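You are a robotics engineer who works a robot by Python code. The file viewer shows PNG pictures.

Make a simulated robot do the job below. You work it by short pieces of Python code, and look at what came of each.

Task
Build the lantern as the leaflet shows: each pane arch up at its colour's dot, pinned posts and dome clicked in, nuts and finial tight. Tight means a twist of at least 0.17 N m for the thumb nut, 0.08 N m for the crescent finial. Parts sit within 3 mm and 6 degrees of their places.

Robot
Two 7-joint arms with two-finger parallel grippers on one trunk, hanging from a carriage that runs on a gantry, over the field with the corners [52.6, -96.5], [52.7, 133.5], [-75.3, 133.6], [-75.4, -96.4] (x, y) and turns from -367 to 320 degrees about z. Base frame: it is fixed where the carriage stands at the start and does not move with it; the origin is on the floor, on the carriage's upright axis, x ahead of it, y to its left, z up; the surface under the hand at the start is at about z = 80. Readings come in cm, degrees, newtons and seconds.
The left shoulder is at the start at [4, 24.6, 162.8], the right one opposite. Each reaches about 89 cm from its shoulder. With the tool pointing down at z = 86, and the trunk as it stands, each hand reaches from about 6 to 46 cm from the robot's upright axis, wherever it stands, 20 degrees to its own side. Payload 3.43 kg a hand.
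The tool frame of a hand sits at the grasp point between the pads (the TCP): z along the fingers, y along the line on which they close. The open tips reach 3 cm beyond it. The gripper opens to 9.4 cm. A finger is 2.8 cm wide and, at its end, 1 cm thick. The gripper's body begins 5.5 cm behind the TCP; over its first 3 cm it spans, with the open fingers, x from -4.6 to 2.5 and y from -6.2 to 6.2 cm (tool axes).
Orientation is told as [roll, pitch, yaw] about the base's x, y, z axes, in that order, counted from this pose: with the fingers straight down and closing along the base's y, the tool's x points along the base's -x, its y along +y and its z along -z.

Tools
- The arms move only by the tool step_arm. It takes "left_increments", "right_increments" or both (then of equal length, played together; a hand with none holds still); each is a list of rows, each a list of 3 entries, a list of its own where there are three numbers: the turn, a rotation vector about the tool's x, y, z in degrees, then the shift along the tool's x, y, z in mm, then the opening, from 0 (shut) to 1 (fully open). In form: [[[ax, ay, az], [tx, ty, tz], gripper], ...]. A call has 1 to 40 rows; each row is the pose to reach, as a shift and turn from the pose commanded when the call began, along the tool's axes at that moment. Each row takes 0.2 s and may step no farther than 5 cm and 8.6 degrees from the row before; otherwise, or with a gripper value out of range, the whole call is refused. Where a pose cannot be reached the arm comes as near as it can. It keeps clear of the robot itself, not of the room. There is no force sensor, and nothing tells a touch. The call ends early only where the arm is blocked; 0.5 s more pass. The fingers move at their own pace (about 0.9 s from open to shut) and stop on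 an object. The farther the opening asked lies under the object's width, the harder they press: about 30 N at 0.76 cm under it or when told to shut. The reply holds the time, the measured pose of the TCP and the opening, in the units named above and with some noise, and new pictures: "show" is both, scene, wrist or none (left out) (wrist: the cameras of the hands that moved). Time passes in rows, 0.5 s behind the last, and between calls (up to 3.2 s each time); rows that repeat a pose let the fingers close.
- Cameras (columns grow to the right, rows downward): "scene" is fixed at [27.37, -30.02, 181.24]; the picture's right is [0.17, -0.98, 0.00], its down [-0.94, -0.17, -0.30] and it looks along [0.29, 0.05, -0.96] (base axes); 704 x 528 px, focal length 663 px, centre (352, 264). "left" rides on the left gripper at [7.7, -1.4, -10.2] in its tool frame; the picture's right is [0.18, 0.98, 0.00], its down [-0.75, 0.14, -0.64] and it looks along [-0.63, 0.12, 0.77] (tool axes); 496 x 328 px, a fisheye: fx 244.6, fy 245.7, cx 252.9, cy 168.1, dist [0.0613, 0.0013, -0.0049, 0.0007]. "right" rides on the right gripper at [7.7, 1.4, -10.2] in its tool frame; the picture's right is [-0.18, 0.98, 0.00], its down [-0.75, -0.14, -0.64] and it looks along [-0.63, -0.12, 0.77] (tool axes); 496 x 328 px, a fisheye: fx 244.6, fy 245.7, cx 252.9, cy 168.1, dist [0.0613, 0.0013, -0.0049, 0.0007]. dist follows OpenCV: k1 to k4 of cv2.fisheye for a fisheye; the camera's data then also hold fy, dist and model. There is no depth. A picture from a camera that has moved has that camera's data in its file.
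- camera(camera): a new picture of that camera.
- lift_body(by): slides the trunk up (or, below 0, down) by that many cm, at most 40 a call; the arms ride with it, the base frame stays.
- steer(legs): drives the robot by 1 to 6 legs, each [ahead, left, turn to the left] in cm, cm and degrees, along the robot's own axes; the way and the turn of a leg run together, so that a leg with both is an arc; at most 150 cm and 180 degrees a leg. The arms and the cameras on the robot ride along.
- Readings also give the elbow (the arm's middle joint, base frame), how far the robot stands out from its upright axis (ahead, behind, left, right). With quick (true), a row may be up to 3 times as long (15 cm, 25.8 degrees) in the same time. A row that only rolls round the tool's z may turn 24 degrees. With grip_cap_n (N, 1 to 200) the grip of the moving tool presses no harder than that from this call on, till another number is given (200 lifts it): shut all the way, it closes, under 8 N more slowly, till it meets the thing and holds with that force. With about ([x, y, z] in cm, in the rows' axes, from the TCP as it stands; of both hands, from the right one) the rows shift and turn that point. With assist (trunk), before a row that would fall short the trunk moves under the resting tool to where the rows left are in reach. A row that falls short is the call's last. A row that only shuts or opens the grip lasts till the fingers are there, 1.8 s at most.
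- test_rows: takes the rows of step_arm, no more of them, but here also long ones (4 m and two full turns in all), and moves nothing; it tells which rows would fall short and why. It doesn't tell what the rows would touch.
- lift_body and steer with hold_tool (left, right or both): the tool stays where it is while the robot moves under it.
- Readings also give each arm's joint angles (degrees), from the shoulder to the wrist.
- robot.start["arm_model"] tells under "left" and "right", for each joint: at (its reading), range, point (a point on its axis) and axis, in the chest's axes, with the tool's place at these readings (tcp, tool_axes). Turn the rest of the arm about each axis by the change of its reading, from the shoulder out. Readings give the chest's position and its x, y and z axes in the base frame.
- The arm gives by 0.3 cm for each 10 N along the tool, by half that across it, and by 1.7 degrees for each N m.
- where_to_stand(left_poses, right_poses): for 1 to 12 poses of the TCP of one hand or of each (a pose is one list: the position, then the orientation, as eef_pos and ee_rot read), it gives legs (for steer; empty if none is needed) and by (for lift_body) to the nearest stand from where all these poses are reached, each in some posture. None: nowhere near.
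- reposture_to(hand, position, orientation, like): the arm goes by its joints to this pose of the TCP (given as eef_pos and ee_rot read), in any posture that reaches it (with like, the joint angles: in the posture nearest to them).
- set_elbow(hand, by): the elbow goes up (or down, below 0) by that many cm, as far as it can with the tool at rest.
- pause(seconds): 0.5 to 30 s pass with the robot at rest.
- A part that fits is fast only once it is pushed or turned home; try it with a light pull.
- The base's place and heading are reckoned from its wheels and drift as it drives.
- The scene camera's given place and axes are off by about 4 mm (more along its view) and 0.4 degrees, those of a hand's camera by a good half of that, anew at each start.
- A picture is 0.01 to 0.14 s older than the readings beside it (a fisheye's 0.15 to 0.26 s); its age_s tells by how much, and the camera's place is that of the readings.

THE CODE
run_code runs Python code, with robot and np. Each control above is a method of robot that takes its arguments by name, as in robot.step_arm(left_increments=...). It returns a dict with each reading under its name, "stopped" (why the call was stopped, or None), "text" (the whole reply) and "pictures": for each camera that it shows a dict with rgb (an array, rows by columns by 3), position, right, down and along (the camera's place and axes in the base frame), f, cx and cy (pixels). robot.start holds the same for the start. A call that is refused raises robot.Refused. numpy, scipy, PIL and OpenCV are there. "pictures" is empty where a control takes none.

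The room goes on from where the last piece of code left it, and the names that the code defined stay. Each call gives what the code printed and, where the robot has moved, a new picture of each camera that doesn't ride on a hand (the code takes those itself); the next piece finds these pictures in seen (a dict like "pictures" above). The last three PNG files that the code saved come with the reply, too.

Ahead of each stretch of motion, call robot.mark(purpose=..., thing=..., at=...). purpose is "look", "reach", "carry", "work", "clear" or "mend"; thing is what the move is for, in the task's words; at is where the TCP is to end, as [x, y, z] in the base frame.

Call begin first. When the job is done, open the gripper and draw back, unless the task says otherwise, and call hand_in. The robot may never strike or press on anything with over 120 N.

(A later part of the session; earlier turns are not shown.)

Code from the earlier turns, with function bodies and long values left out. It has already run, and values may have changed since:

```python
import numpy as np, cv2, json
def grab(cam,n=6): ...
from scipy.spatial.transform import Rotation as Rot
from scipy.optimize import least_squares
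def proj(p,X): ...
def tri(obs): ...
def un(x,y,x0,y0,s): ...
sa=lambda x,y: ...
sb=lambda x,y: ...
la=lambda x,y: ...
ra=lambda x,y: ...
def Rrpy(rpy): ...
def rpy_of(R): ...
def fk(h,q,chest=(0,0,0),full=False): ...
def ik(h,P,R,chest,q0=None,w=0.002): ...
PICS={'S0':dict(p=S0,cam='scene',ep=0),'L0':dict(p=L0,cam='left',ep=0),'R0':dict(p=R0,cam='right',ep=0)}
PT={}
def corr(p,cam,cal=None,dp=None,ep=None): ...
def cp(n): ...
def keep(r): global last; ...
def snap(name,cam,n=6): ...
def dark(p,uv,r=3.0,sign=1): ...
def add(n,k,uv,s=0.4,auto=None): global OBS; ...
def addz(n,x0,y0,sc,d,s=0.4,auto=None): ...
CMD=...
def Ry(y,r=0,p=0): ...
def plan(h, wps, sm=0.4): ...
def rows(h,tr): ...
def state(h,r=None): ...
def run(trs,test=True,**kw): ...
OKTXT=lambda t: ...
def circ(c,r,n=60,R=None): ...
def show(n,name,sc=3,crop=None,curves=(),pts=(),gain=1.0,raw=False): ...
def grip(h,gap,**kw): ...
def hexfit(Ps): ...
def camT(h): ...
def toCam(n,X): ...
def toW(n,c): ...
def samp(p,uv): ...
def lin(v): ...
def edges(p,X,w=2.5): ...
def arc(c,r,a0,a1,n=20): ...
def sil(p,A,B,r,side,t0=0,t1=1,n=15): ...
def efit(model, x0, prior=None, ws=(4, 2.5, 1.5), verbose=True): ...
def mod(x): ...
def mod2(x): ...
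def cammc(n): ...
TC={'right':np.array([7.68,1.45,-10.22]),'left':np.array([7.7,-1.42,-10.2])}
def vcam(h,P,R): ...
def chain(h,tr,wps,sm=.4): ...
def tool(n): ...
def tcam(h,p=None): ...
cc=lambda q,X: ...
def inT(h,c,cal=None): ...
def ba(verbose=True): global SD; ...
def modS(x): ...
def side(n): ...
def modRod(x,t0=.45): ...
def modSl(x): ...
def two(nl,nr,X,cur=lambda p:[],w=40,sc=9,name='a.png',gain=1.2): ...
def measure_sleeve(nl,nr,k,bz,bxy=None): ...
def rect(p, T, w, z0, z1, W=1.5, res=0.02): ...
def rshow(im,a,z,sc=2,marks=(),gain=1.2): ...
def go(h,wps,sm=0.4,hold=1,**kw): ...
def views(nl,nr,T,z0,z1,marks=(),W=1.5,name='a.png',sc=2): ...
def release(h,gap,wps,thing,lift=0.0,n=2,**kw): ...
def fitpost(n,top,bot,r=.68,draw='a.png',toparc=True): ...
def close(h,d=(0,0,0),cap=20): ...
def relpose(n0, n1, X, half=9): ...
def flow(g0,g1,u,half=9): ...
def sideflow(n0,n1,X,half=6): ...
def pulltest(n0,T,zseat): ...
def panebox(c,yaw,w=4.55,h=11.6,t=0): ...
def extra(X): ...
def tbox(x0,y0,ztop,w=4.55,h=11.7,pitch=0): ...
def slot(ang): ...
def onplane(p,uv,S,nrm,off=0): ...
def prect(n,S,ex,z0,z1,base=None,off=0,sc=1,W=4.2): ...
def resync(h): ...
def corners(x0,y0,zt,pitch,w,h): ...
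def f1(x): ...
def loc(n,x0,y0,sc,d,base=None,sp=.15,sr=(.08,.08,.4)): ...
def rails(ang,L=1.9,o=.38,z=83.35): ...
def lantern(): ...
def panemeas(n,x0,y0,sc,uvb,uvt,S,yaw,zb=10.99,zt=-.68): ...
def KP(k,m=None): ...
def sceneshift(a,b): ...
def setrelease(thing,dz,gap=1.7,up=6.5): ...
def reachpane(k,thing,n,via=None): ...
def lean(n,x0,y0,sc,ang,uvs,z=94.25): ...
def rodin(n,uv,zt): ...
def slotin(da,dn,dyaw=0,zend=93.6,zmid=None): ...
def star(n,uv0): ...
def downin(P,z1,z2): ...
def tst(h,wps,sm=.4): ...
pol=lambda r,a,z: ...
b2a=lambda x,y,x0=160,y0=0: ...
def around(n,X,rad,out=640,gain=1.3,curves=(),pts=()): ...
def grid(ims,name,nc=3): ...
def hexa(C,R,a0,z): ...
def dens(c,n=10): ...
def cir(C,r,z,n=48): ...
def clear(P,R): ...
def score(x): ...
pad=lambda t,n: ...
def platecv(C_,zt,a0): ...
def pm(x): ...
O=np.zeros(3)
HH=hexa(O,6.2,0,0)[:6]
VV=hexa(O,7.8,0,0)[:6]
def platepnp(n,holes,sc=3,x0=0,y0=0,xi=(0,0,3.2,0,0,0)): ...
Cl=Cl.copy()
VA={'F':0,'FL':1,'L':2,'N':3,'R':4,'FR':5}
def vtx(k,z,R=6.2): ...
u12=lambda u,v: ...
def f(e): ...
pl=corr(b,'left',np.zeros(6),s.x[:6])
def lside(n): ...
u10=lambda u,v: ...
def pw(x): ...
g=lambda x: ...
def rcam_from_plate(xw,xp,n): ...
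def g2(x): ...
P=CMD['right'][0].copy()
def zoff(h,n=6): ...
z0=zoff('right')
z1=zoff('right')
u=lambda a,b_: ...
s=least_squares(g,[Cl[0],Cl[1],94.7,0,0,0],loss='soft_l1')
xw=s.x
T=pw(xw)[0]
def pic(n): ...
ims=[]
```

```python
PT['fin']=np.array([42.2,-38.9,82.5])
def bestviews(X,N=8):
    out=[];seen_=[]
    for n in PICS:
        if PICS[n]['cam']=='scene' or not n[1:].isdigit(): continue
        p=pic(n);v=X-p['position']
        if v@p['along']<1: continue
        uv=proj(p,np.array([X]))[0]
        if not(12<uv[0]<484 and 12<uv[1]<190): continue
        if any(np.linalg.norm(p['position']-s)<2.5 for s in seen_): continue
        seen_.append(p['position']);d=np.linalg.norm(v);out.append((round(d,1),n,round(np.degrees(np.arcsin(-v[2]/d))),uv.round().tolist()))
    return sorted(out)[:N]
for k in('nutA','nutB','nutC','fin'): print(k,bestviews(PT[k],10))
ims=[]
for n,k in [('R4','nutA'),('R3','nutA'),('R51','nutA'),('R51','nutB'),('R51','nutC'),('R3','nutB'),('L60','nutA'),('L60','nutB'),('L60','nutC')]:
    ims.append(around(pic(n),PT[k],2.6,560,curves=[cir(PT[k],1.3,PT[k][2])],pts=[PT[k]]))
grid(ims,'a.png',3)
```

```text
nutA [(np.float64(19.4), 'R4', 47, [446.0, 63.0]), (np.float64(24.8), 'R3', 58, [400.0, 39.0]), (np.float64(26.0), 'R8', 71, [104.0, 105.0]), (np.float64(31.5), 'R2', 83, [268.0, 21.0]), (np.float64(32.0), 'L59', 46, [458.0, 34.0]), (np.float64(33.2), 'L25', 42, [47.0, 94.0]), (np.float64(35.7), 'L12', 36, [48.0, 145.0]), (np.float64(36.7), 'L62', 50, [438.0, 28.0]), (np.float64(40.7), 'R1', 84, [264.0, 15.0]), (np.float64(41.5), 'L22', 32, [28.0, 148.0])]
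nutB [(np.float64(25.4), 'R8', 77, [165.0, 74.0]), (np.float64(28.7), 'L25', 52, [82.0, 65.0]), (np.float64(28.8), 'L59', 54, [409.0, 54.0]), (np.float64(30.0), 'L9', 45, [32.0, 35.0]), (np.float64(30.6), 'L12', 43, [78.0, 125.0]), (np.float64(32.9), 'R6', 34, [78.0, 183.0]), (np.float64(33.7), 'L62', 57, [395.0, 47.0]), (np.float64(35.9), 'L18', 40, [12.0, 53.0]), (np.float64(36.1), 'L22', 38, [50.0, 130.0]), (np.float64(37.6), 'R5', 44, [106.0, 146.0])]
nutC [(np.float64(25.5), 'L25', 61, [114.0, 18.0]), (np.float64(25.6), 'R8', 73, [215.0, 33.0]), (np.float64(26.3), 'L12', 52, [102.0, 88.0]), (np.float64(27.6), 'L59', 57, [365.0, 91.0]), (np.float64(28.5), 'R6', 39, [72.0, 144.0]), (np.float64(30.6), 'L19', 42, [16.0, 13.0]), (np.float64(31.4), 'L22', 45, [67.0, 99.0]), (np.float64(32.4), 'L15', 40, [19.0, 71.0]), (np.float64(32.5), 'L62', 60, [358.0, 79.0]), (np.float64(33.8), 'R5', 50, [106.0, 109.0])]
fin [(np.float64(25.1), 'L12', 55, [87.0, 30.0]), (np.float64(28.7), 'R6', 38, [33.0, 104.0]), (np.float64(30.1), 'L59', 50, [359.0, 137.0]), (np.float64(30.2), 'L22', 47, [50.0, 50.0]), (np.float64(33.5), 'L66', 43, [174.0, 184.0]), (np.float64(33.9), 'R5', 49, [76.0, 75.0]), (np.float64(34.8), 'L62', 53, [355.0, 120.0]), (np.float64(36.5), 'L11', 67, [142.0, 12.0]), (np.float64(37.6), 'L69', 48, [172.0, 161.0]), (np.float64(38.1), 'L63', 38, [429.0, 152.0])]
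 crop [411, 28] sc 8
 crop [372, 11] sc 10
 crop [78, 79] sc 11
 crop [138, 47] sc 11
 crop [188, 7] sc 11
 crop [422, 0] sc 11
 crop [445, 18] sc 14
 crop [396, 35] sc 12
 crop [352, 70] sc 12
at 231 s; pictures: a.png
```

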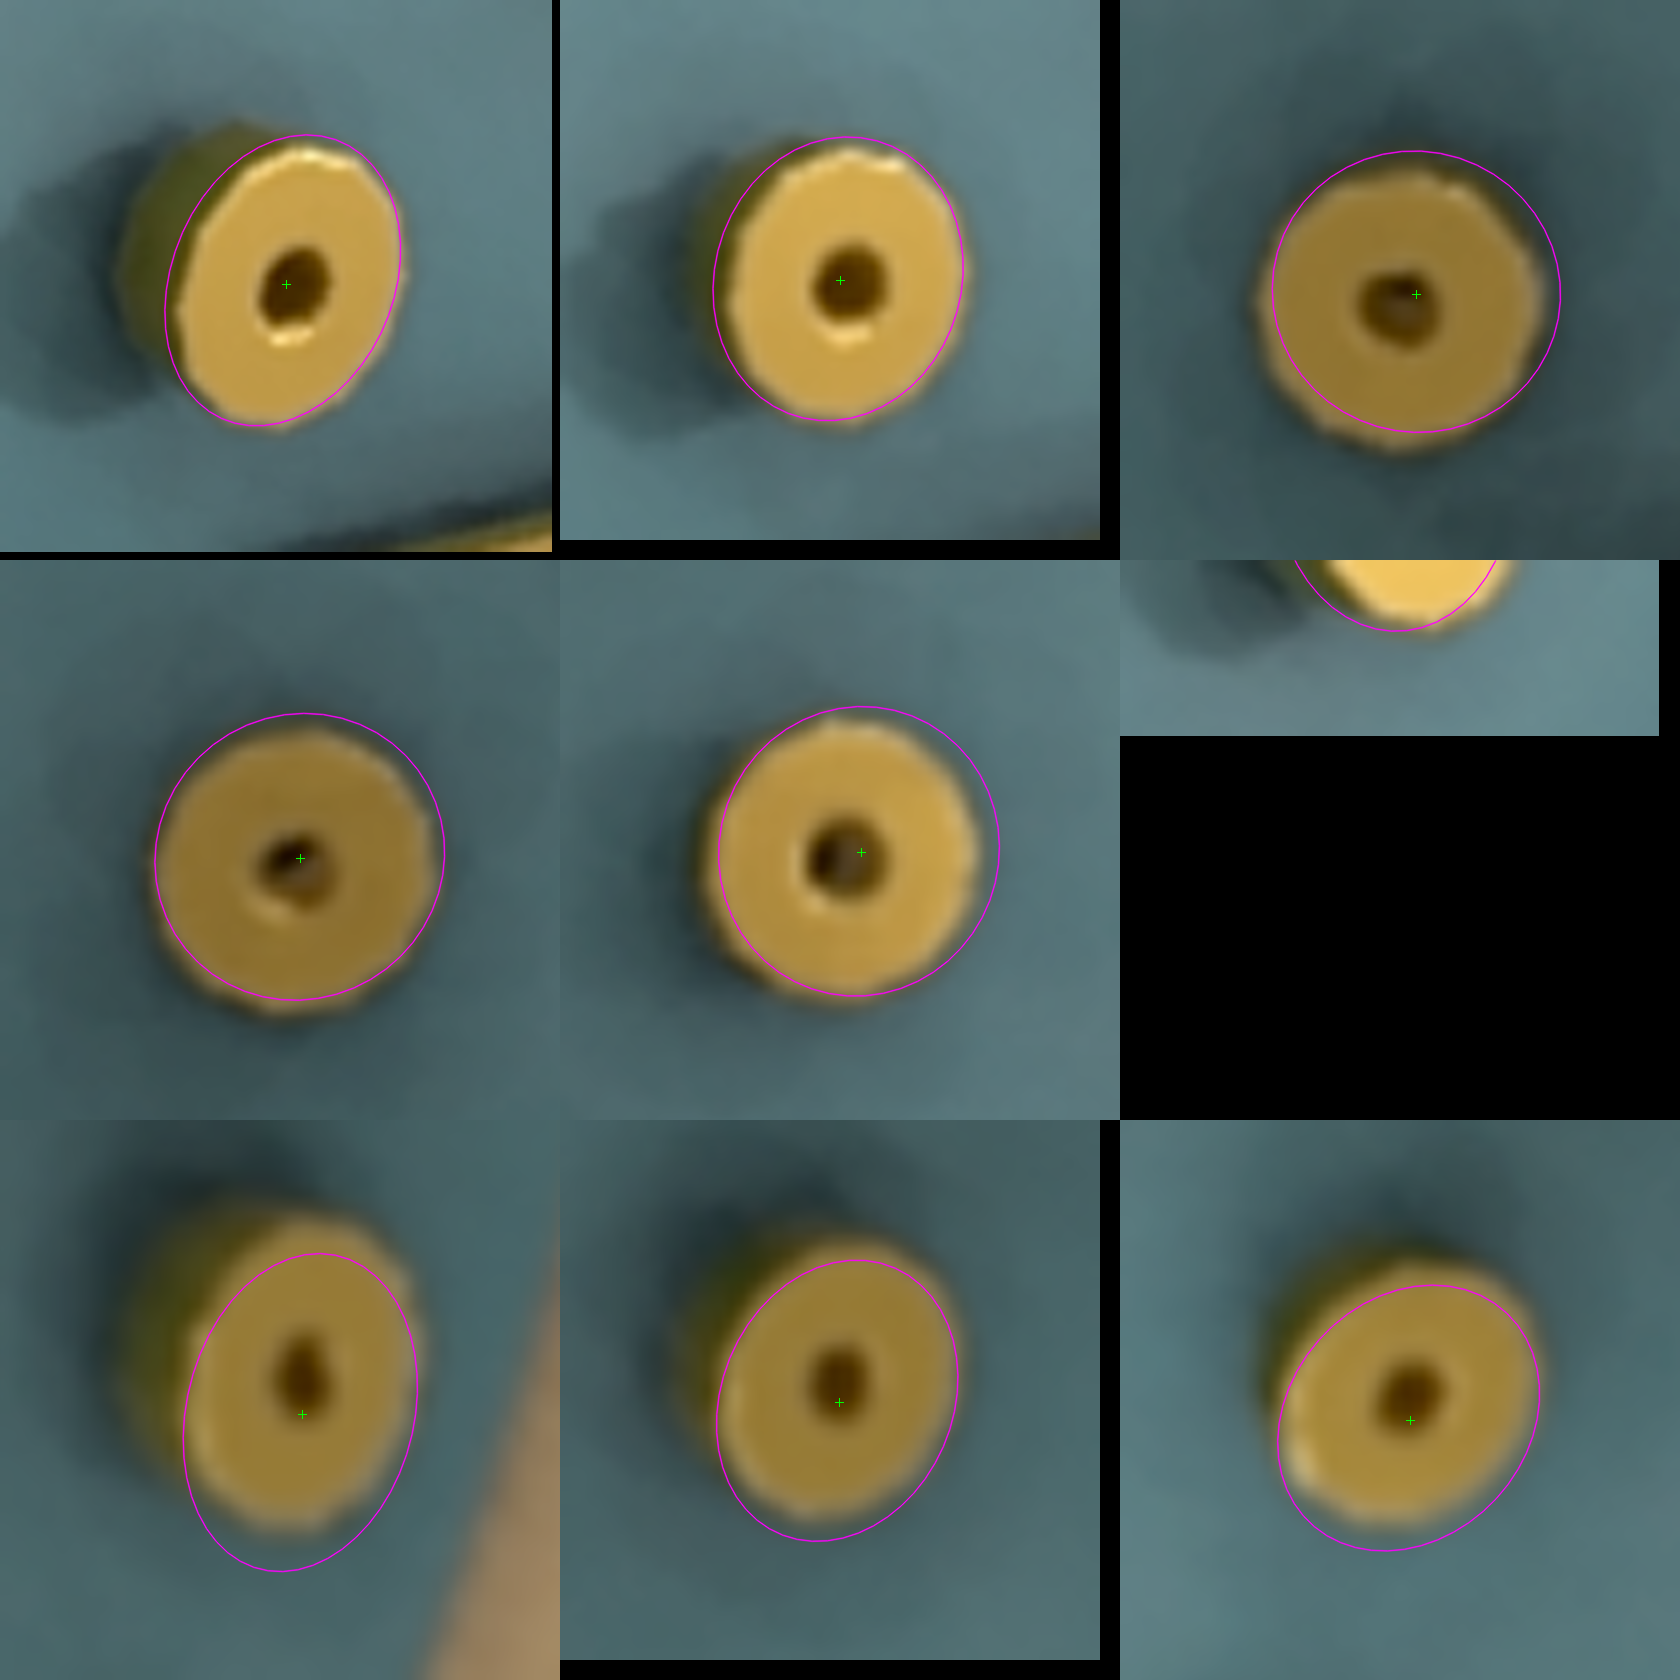

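```python
ims=[]
for n,k in [('R4','nutA'),('L22','nutA'),('L12','nutA'),('R6','nutB'),('R6','nutC'),('L22','nutB'),('L12','nutB'),('L12','nutC'),('L25','nutA')]:
    X=PT[k].copy();X[2]=82.22
    ims.append(around(pic(n),X-[0,0,.6],2.8,560,gain=1.7,curves=[cir(X,1.3,82.22),(cir(X,1.3,81.22),1),(cir(X,1.3,80.8),2)]))
grid(ims,'a.png',3)
show('S69','b.png',24,(525,70,555,95),gain=1.5)
```

```text
crop [404, 23] sc 8
 crop [12, 128] sc 16
 crop [30, 122] sc 14
 crop [58, 159] sc 13
 crop [50, 115] sc 11
 crop [32, 108] sc 14
 crop [56, 99] sc 12
 crop [78, 58] sc 10
 crop [28, 69] sc 13
b.png crop [525, 70] scale 24
at 231 s; pictures: a.png, b.png
```

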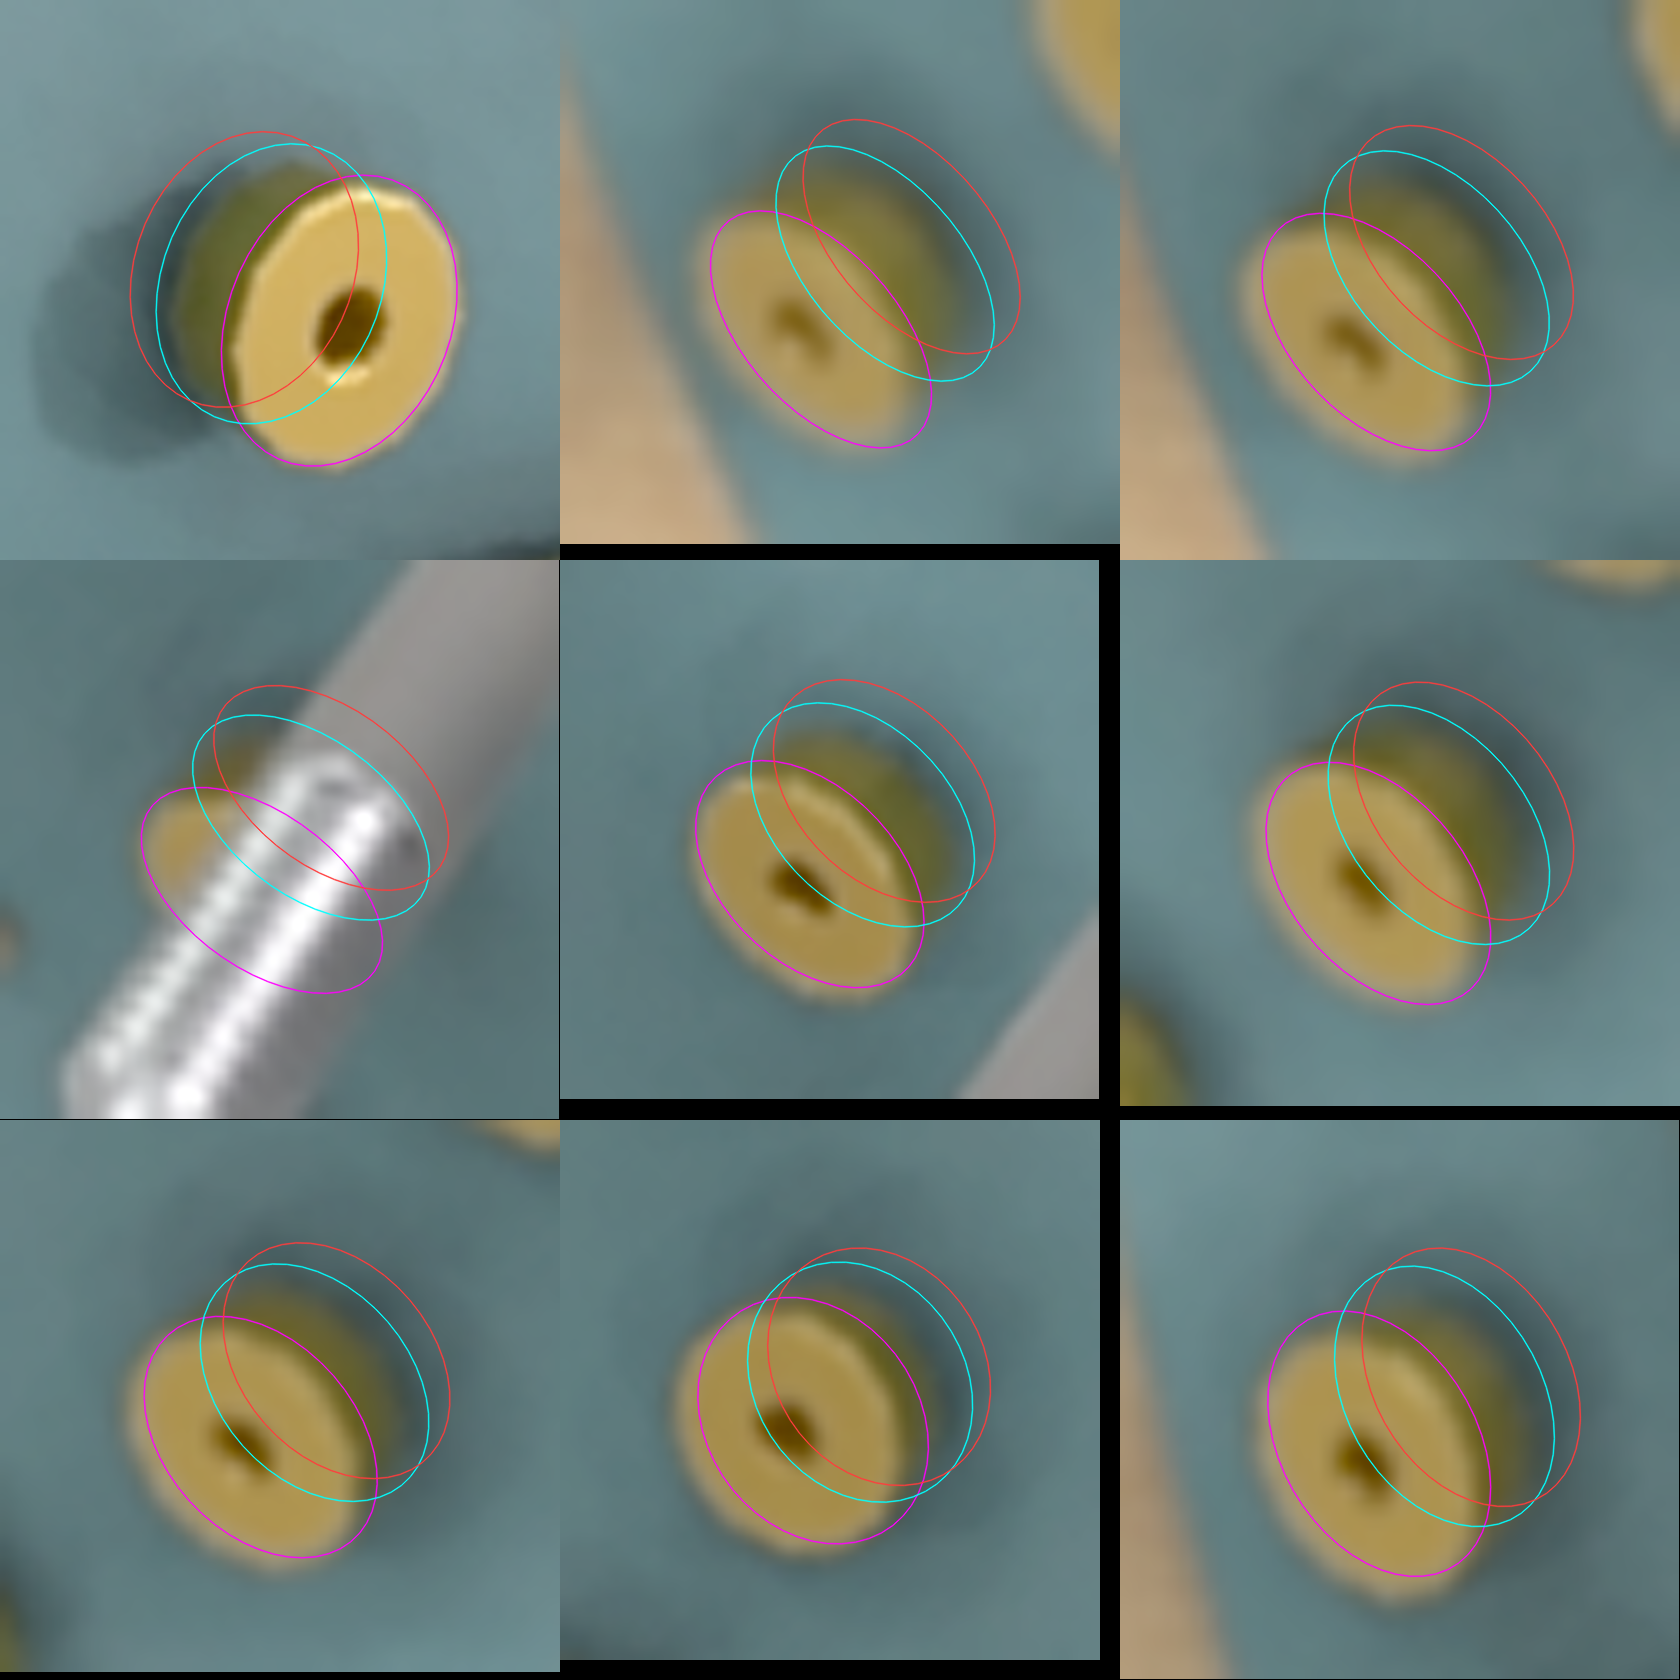

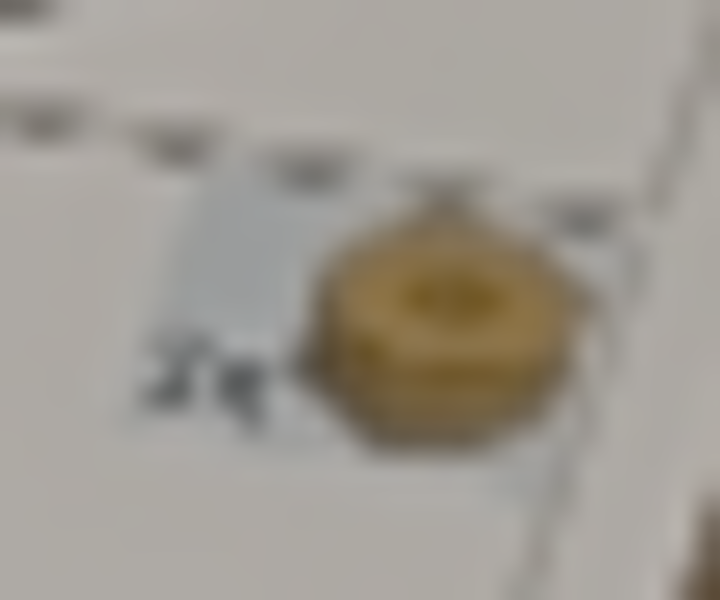

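```python
D={'nutA':[('R4',404,23,8,351,329),('L22',12,128,16,242,331),('L12',30,122,14,235,346),('L25',28,69,13,245,347),('R51',78,79,11,280,309),('R3',372,11,10,290,284),('L60',445,18,14,303,258)],
'nutB':[('L22',32,108,14,244,322),('L12',56,99,12,244,327),('R51',138,47,11,297,311),('L60',396,35,12,279,264)],
'nutC':[('R6',50,115,11,242,329),('L12',78,58,10,228,312),('R51',188,7,11,287,299),('L60',352,70,12,290,278)]}
NUT={}
for k,o in D.items():
    X,r=tri([(pic(n),un(a,b_,x0,y0,sc)) for n,x0,y0,sc,a,b_ in o]);print(k,X,r);NUT[k]=X
print(bestviews(np.array([47.9,-38.1,82.]),30))
print(proj(pl,np.array([NUT[k] for k in NUT])),proj(pl,np.array([PT['fin']])))
ims=[around(lside('L70'),NUT['nutB']-[0,0,.6],3,600,gain=1.5),around(lside('L70'),NUT['nutC']-[0,0,.6],3,600,gain=1.5)]
for n in('L12','R6','L59','L22','L66','R5','L69'): ims.append(around(pic(n),PT['fin']+[0,0,1],4,600,gain=1.4))
grid(ims,'a.png')
```

```text
nutA [ 56.247 -47.753  82.325] [[-0.7, 1.0], [0.6, 0.8], [0.8, 0.1], [0.2, -0.7], [0.8, -0.3], [-0.7, 0.8], [1.1, 2.3]]
nutB [ 52.7   -42.143  82.173] [[0.8, 0.5], [1.0, -0.3], [-0.5, -0.2], [1.3, 1.2]]
nutC [ 47.978 -38.069  82.235] [[0.4, 0.1], [1.3, 0.0], [-0.3, 0.1], [1.0, 0.9]]
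[(np.float64(25.8), 'L25', 61, [114.0, 18.0]), (np.float64(25.9), 'R8', 74, [213.0, 33.0]), (np.float64(26.6), 'L12', 52, [102.0, 87.0]), (np.float64(27.9), 'L59', 57, [365.0, 90.0]), (np.float64(28.8), 'R6', 40, [72.0, 143.0]), (np.float64(30.9), 'L19', 43, [17.0, 12.0]), (np.float64(31.7), 'L22', 45, [67.0, 98.0]), (np.float64(32.6), 'L15', 40, [20.0, 70.0]), (np.float64(32.8), 'L62', 60, [358.0, 78.0]), (np.float64(34.1), 'R5', 50, [107.0, 109.0]), (np.float64(35.3), 'L41', 41, [30.0, 66.0]), (np.float64(35.9), 'L63', 42, [440.0, 114.0]), (np.float64(37.3), 'L44', 39, [123.0, 181.0]), (np.float64(37.7), 'L56', 48, [265.0, 166.0]), (np.float64(37.8), 'L11', 64, [148.0, 53.0]), (np.float64(38.1), 'L69', 48, [209.0, 170.0]), (np.float64(41.1), 'L32', 44, [327.0, 179.0]), (np.float64(42.3), 'L14', 54, [82.0, 40.0]), (np.float64(43.6), 'L33', 48, [322.0, 166.0]), (np.float64(44.7), 'R0', 66, [220.0, 95.0]), (np.float64(45.8), 'L31', 50, [319.0, 157.0]), (np.float64(49.9), 'L70', 25, [174.0, 88.0]), (np.float64(64.7), 'L0', 43, [23.0, 40.0])]
[[177.268 134.676]
 [177.836 114.436]
 [172.772  87.935]] [[157.438  64.836]]
 crop [165, 98] sc 21
 crop [159, 71] sc 19
 crop [38, 0] sc 7
 crop [0, 72] sc 8
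 crop [327, 107] sc 9
 crop [8, 18] sc 9
 crop [140, 158] sc 10
 crop [40, 47] sc 10
 crop [142, 137] sc 11
at 231 s; pictures: a.png
```

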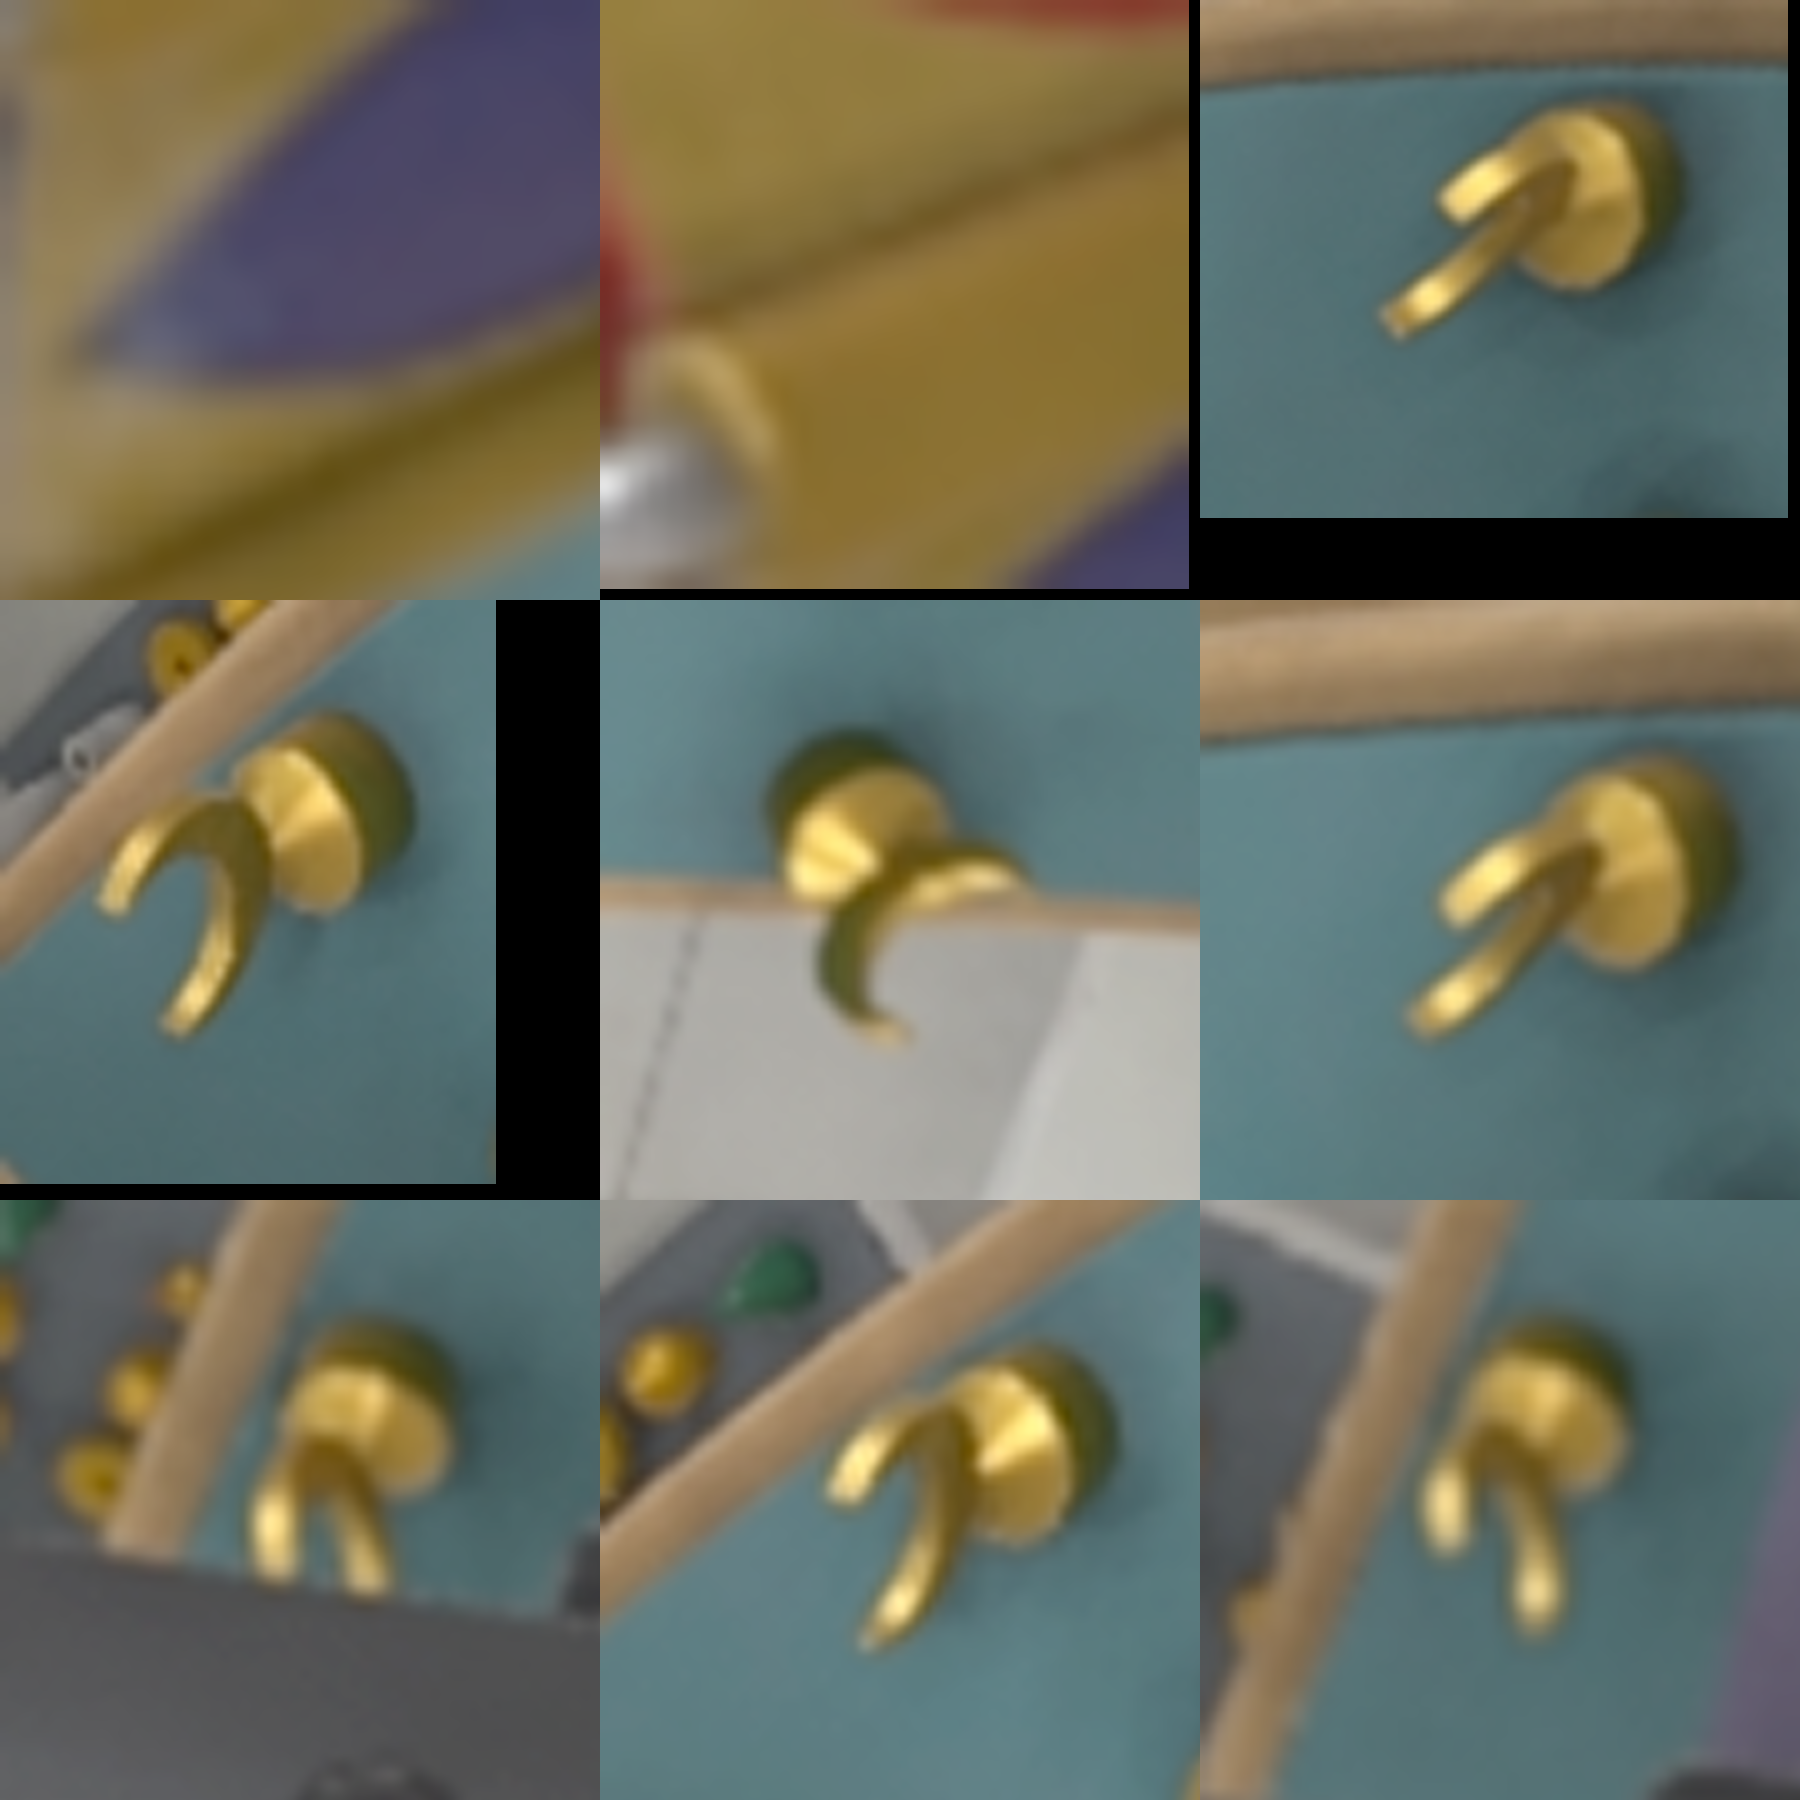

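```python
def reachnut(k,n,yaw_=90,first=()):
    X=NUT[k];G=np.array([X[0]-.1,X[1]+.03,84.85]);P=(first[-1][0] if first else CMD['right'][0]);robot.mark(purpose='reach',thing='thumb nut',at=G.tolist())
    m=P+(G-P)*.55
    go('right',list(first)+[((m[0],m[1],100),yaw_-10,3.9,16),((G[0],G[1]+.5,92),yaw_,None,16),((G[0],G[1],87.5),None,None,11),(G,None,None,5)],hold=2)
    snap(n,'right',10)
def ngon(X,R,z,a0,n=12,m=4):
    return dens(np.array([[X[0]+R*np.cos(np.radians(a0+360/n*i)),X[1]+R*np.sin(np.radians(a0+360/n*i)),z] for i in range(n+1)]),m)
P,R,g_=CMD['right']
release('right',9.0,[(P+[0,0,2.7],None,None,7)],'top ring',lift=.15)
snap('L74','left',12);snap('R65','right',12)
reachnut('nutC','R66')
show(tcam('right',PICS['R66']['p']),'a.png',10,(180,60,310,170),[cir(O,1.3,2.5)],[np.array([0,0,2.5])],gain=1.3);show('R65','b.png',5,(110,0,390,210),gain=1.3)
```

```text
rows 7 t 233.7 stopped None
right cmd [ 49.4   -18.975 100.5  ] [ 0.   0.  50.9] | meas-cmd [ 0.19  -0.075 -0.24 ] [-0.077  0.063 -0.2  ] gap 9.04 q [59.2, 8.7, -106.1, 93.9, -71.0, -31.8, 123.7] chestz 153.62
rows 16 t 236.9 stopped None
right cmd [ 47.878 -38.039  84.85 ] [ 0.  0. 90.] | meas-cmd [ 0.062  0.019 -0.16 ] [-0.2    0.101 -0.3  ] gap 3.94 q [51.7, 28.3, -123.7, 84.2, -33.9, -28.5, 52.3] chestz 153.47
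a.png crop [180, 60] scale 10
b.png crop [110, 0] scale 5
at 237 s; pictures: scene, a.png, b.png
```

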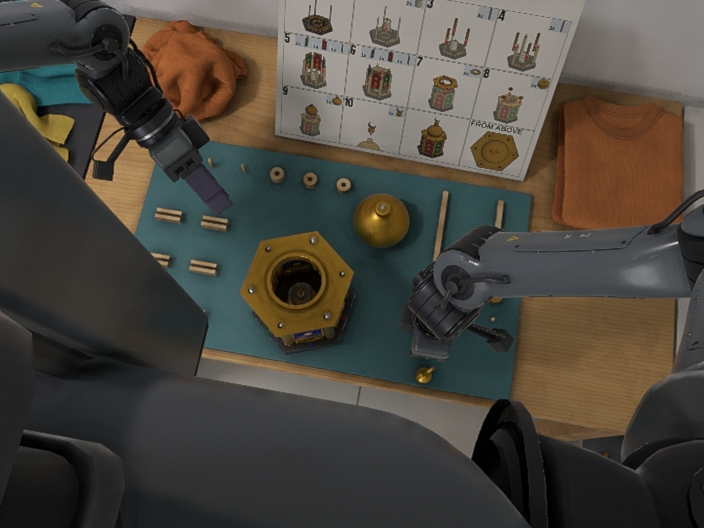

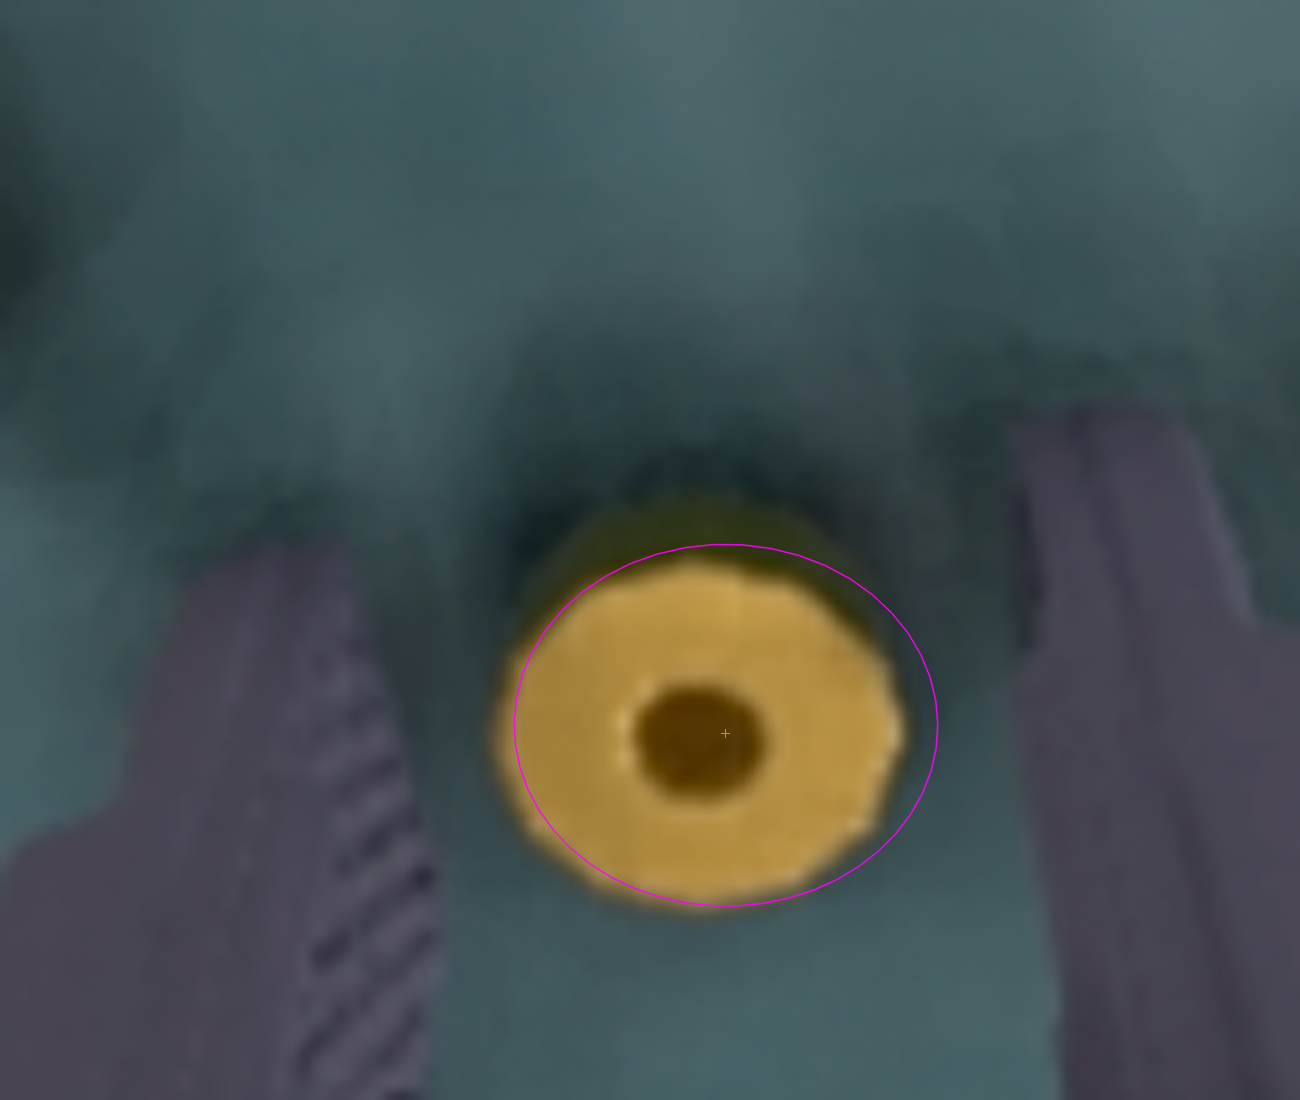

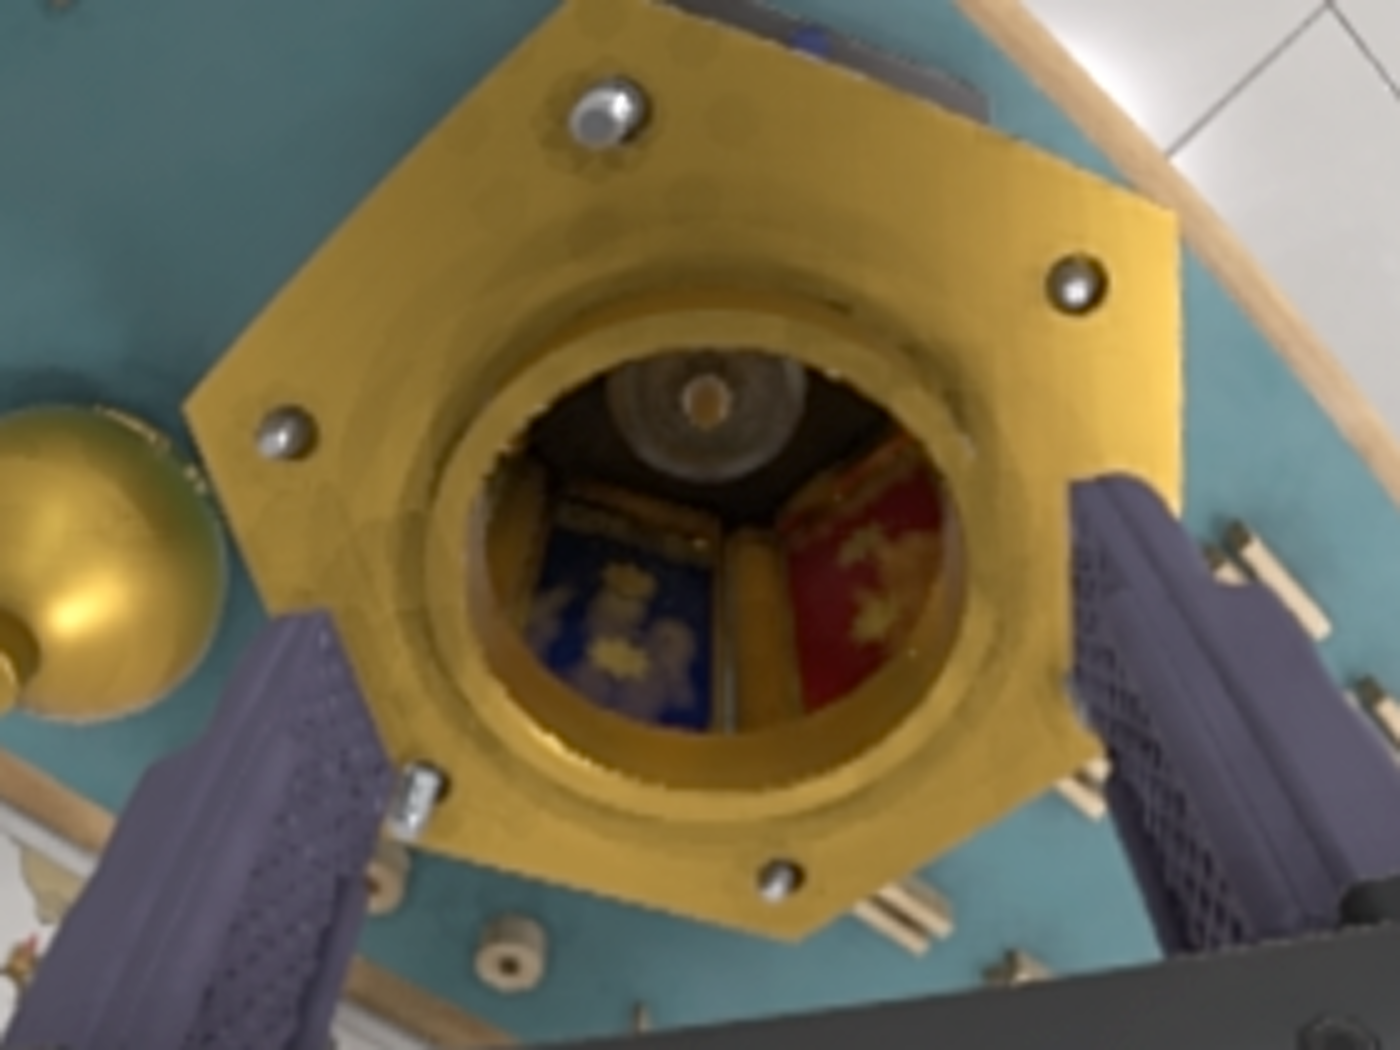

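```python
def nutfit(n,z,x0=(0,0,1.25,0),name='a.png',skip=()):
    p=tcam('right',PICS[n]['p']);best=None
    def mod(x):
        out=[]
        for i in range(12):
            if i in skip: continue
            a=np.radians(x[3]+30*i+np.array([0,30]));A=np.c_[x[0]+x[2]*np.cos(a),x[1]+x[2]*np.sin(a),[z,z]]
            out.append((p,A[0]+np.linspace(.15,.85,6)[:,None]*(A[1]-A[0])))
        return out
    for a0 in(-10,0,10):
        x=efit(mod,[x0[0],x0[1],x0[2],a0],prior=np.array([1,1,1,60]),verbose=False)
        r=np.concatenate([(((proj(p,X)-e[0])*e[1]).sum(1))[e[2]] for (p_,X) in mod(x) for e in[edges(p,X,1.5)]]);sc_=np.mean(np.minimum(abs(r),.6))
        if best is None or sc_<best[0]: best=(sc_,x)
    x=best[1];x[3]=(x[3]+15)%30-15;print('nut in tool',x.round(3),'res %.2f'%best[0])
    if name: show(p,name,10,(180,60,310,170),[ngon(x,x[2],z,x[3]),(ngon(x,1.3,z+1.0,x[3]),1)],gain=1.4)
    return x
xn=nutfit('R66',2.45,(0,-.15,1.25,0))
ch=np.array(last['chest position']);q0=np.array(last['right_joint angles'])
for k in('R','F','L'):
    q=q0.copy()
    for y_ in(90,180,270,330,350): q,e=ik('right',vtx(k,100),Ry(y_),ch,q);print(k,y_,q.round(),round(e,2))
```

```text
nut in tool [-0.007 -0.172  1.234  9.646] res 0.14
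a.png crop [180, 60] scale 10
R 90 [  63.   14. -115.  105.  -66.  -34.   90.] 0.0
R 180 [  76.    5. -131.  107.  -52.  -25.    9.] 0.0
R 270 [  87.  -10. -147.  109.  -35.  -18.  -70.] 0.0
R 330 [  87.  -10. -147.  109.  -35.  -18. -130.] 0.0
R 350 [  87.  -10. -147.  109.  -35.  -18. -150.] 0.0
F 90 [  66.    8. -110.   86.  -65.  -23.   78.] 0.0
F 180 [  79.   -1. -130.   89.  -50.  -10.    0.] 0.0
F 270 [  90.  -12. -147.   92.  -33.   -2.  -77.] 0.0
F 330 [  90.  -12. -147.   92.  -33.   -2. -137.] 0.0
F 350 [  90.  -12. -147.   92.  -33.   -2. -157.] 0.0
L 90 [  60.   -3. -110.   88.  -70.  -29.   90.] 0.0
L 180 [  75.  -11. -128.   91.  -55.  -15.   12.] 0.0
L 270 [  86.  -23. -143.   93.  -39.   -6.  -65.] 0.0
L 330 [  86.  -23. -143.   93.  -39.   -6. -125.] 0.0
L 350 [  86.  -23. -143.   93.  -39.   -6. -145.] 0.0
at 237 s; pictures: a.png
```

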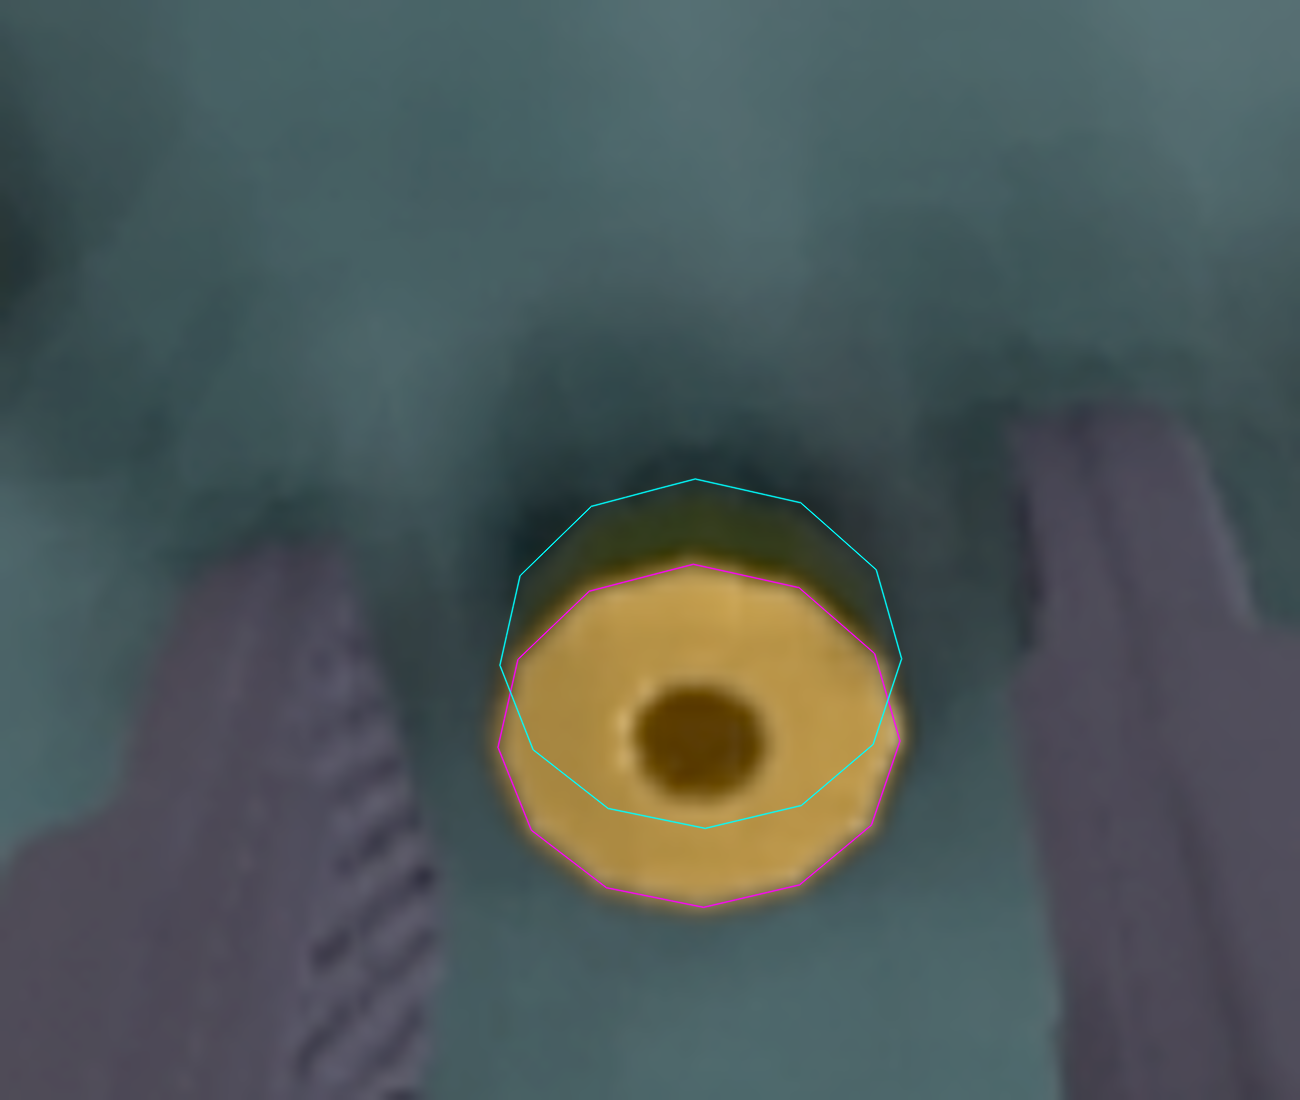

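```python
def yawof(h='right'): return rpy_of(CMD[h][1])[2]
def pinch(xn,dz=0,cap=15,flats=True,k=.9):
    P,R,g=CMD['right'];da=((15-xn[3])+15)%30-15 if flats else 0
    R2=R@Rot.from_euler('z',-da,degrees=True).as_matrix();P2=P+R@np.array([xn[0],xn[1],0])*k+[0,0,dz]
    tr=[(P2,R2,g)] if abs(da)<8.4 else [((P+P2)/2,R@Rot.from_euler('z',-da/2,degrees=True).as_matrix(),g),(P2,R2,g)]
    return run({'right':tr+[(P2,R2,0.0)]},test=False,grip_cap_n=cap)
pinch(xn)
def plany(wps,y0,sm=.4,w=110):
    # waypoints (P, yaw unwrapped, gap, speed[,min time]); tool straight down
    P,R,g=CMD['right'];T=[0];V=[np.r_[P,y0,g]]
    for q in wps:
        v=V[-1].copy()
        if q[0] is not None: v[:3]=q[0]
        if q[1] is not None: v[3]=q[1]
        if q[2] is not None: v[4]=q[2]
        T.append(T[-1]+max(np.linalg.norm(v[:3]-V[-1][:3])/q[3],abs(v[3]-V[-1][3])/w,q[4] if len(q)>4 else 0,1e-3));V.append(v)
    T=np.array(T);V=np.array(V);n=max(1,int(np.ceil((T[-1]+sm)/.2-.05)));T=T*max(n*.2-sm,1e-3)/T[-1];out=[]
    for i in range(1,n+1):
        t=np.clip(i*.2-np.linspace(0,sm,21),0,T[-1]);v=np.array([np.interp(t,T,V[:,j]).mean() for j in range(5)]) if i<n else V[-1]
        out.append((v[:3],Ry(v[3]),float(v[4])))
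    return out
YW=yawof();P=CMD['right'][0];Rr=vtx('R',0)
for ye in (330,345,360):
    Hn=np.array([Rr[0]-.15,Rr[1],100.6])
    tr=plany([(P+[0,0,2.5],None,None,7),((P[0]-.3,P[1]+1.5,95),YW+70,None,14),((46.3,-29,102.3),ye-70,None,14),((Hn[0],Hn[1],102),ye-8,None,9),(Hn,ye,None,3)],YW,w=90)
    try: print(ye,len(tr),robot.test_rows(right_increments=rows('right',tr))['text'])
    except Exception as e: print(e)
```

```text
rows 2 t 238.2 stopped None
right cmd [ 48.033 -38.032  84.85 ] [ 0.     0.    95.354] | meas-cmd [ 0.127  0.022 -0.09 ] [-0.19  -0.118 -0.354] gap 2.31 q [52.6, 27.6, -125.1, 84.1, -33.5, -27.9, 47.9] chestz 153.47
330 19 right hand would fall short: row 13, 14, 15, 16, 17, 18, 19 (row 13: joint 5, 7 at its end (1 is at the shoulder); short by 0.5 cm and 80.0 degrees; another posture of the arm reaches the last pose; with assist the robot looks for a place from which the rows are in reach)
345 20 right hand would fall short: row 14, 15, 16, 17, 18, 19, 20 (row 14: joint 5, 7 at its end (1 is at the shoulder); short by 0.4 cm and 65.0 degrees; another posture of the arm reaches the last pose; with assist the robot looks for a place from which the rows are in reach)
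360 21 right hand would fall short: row 14, 15, 16, 17, 18, 19 (row 14: joint 5, 7 at its end (1 is at the shoulder); short by 0.4 cm and 63.0 degrees; another posture of the arm reaches the last pose; with assist the robot looks for a place from which the rows are in reach)
at 238 s; pictures: scene
```

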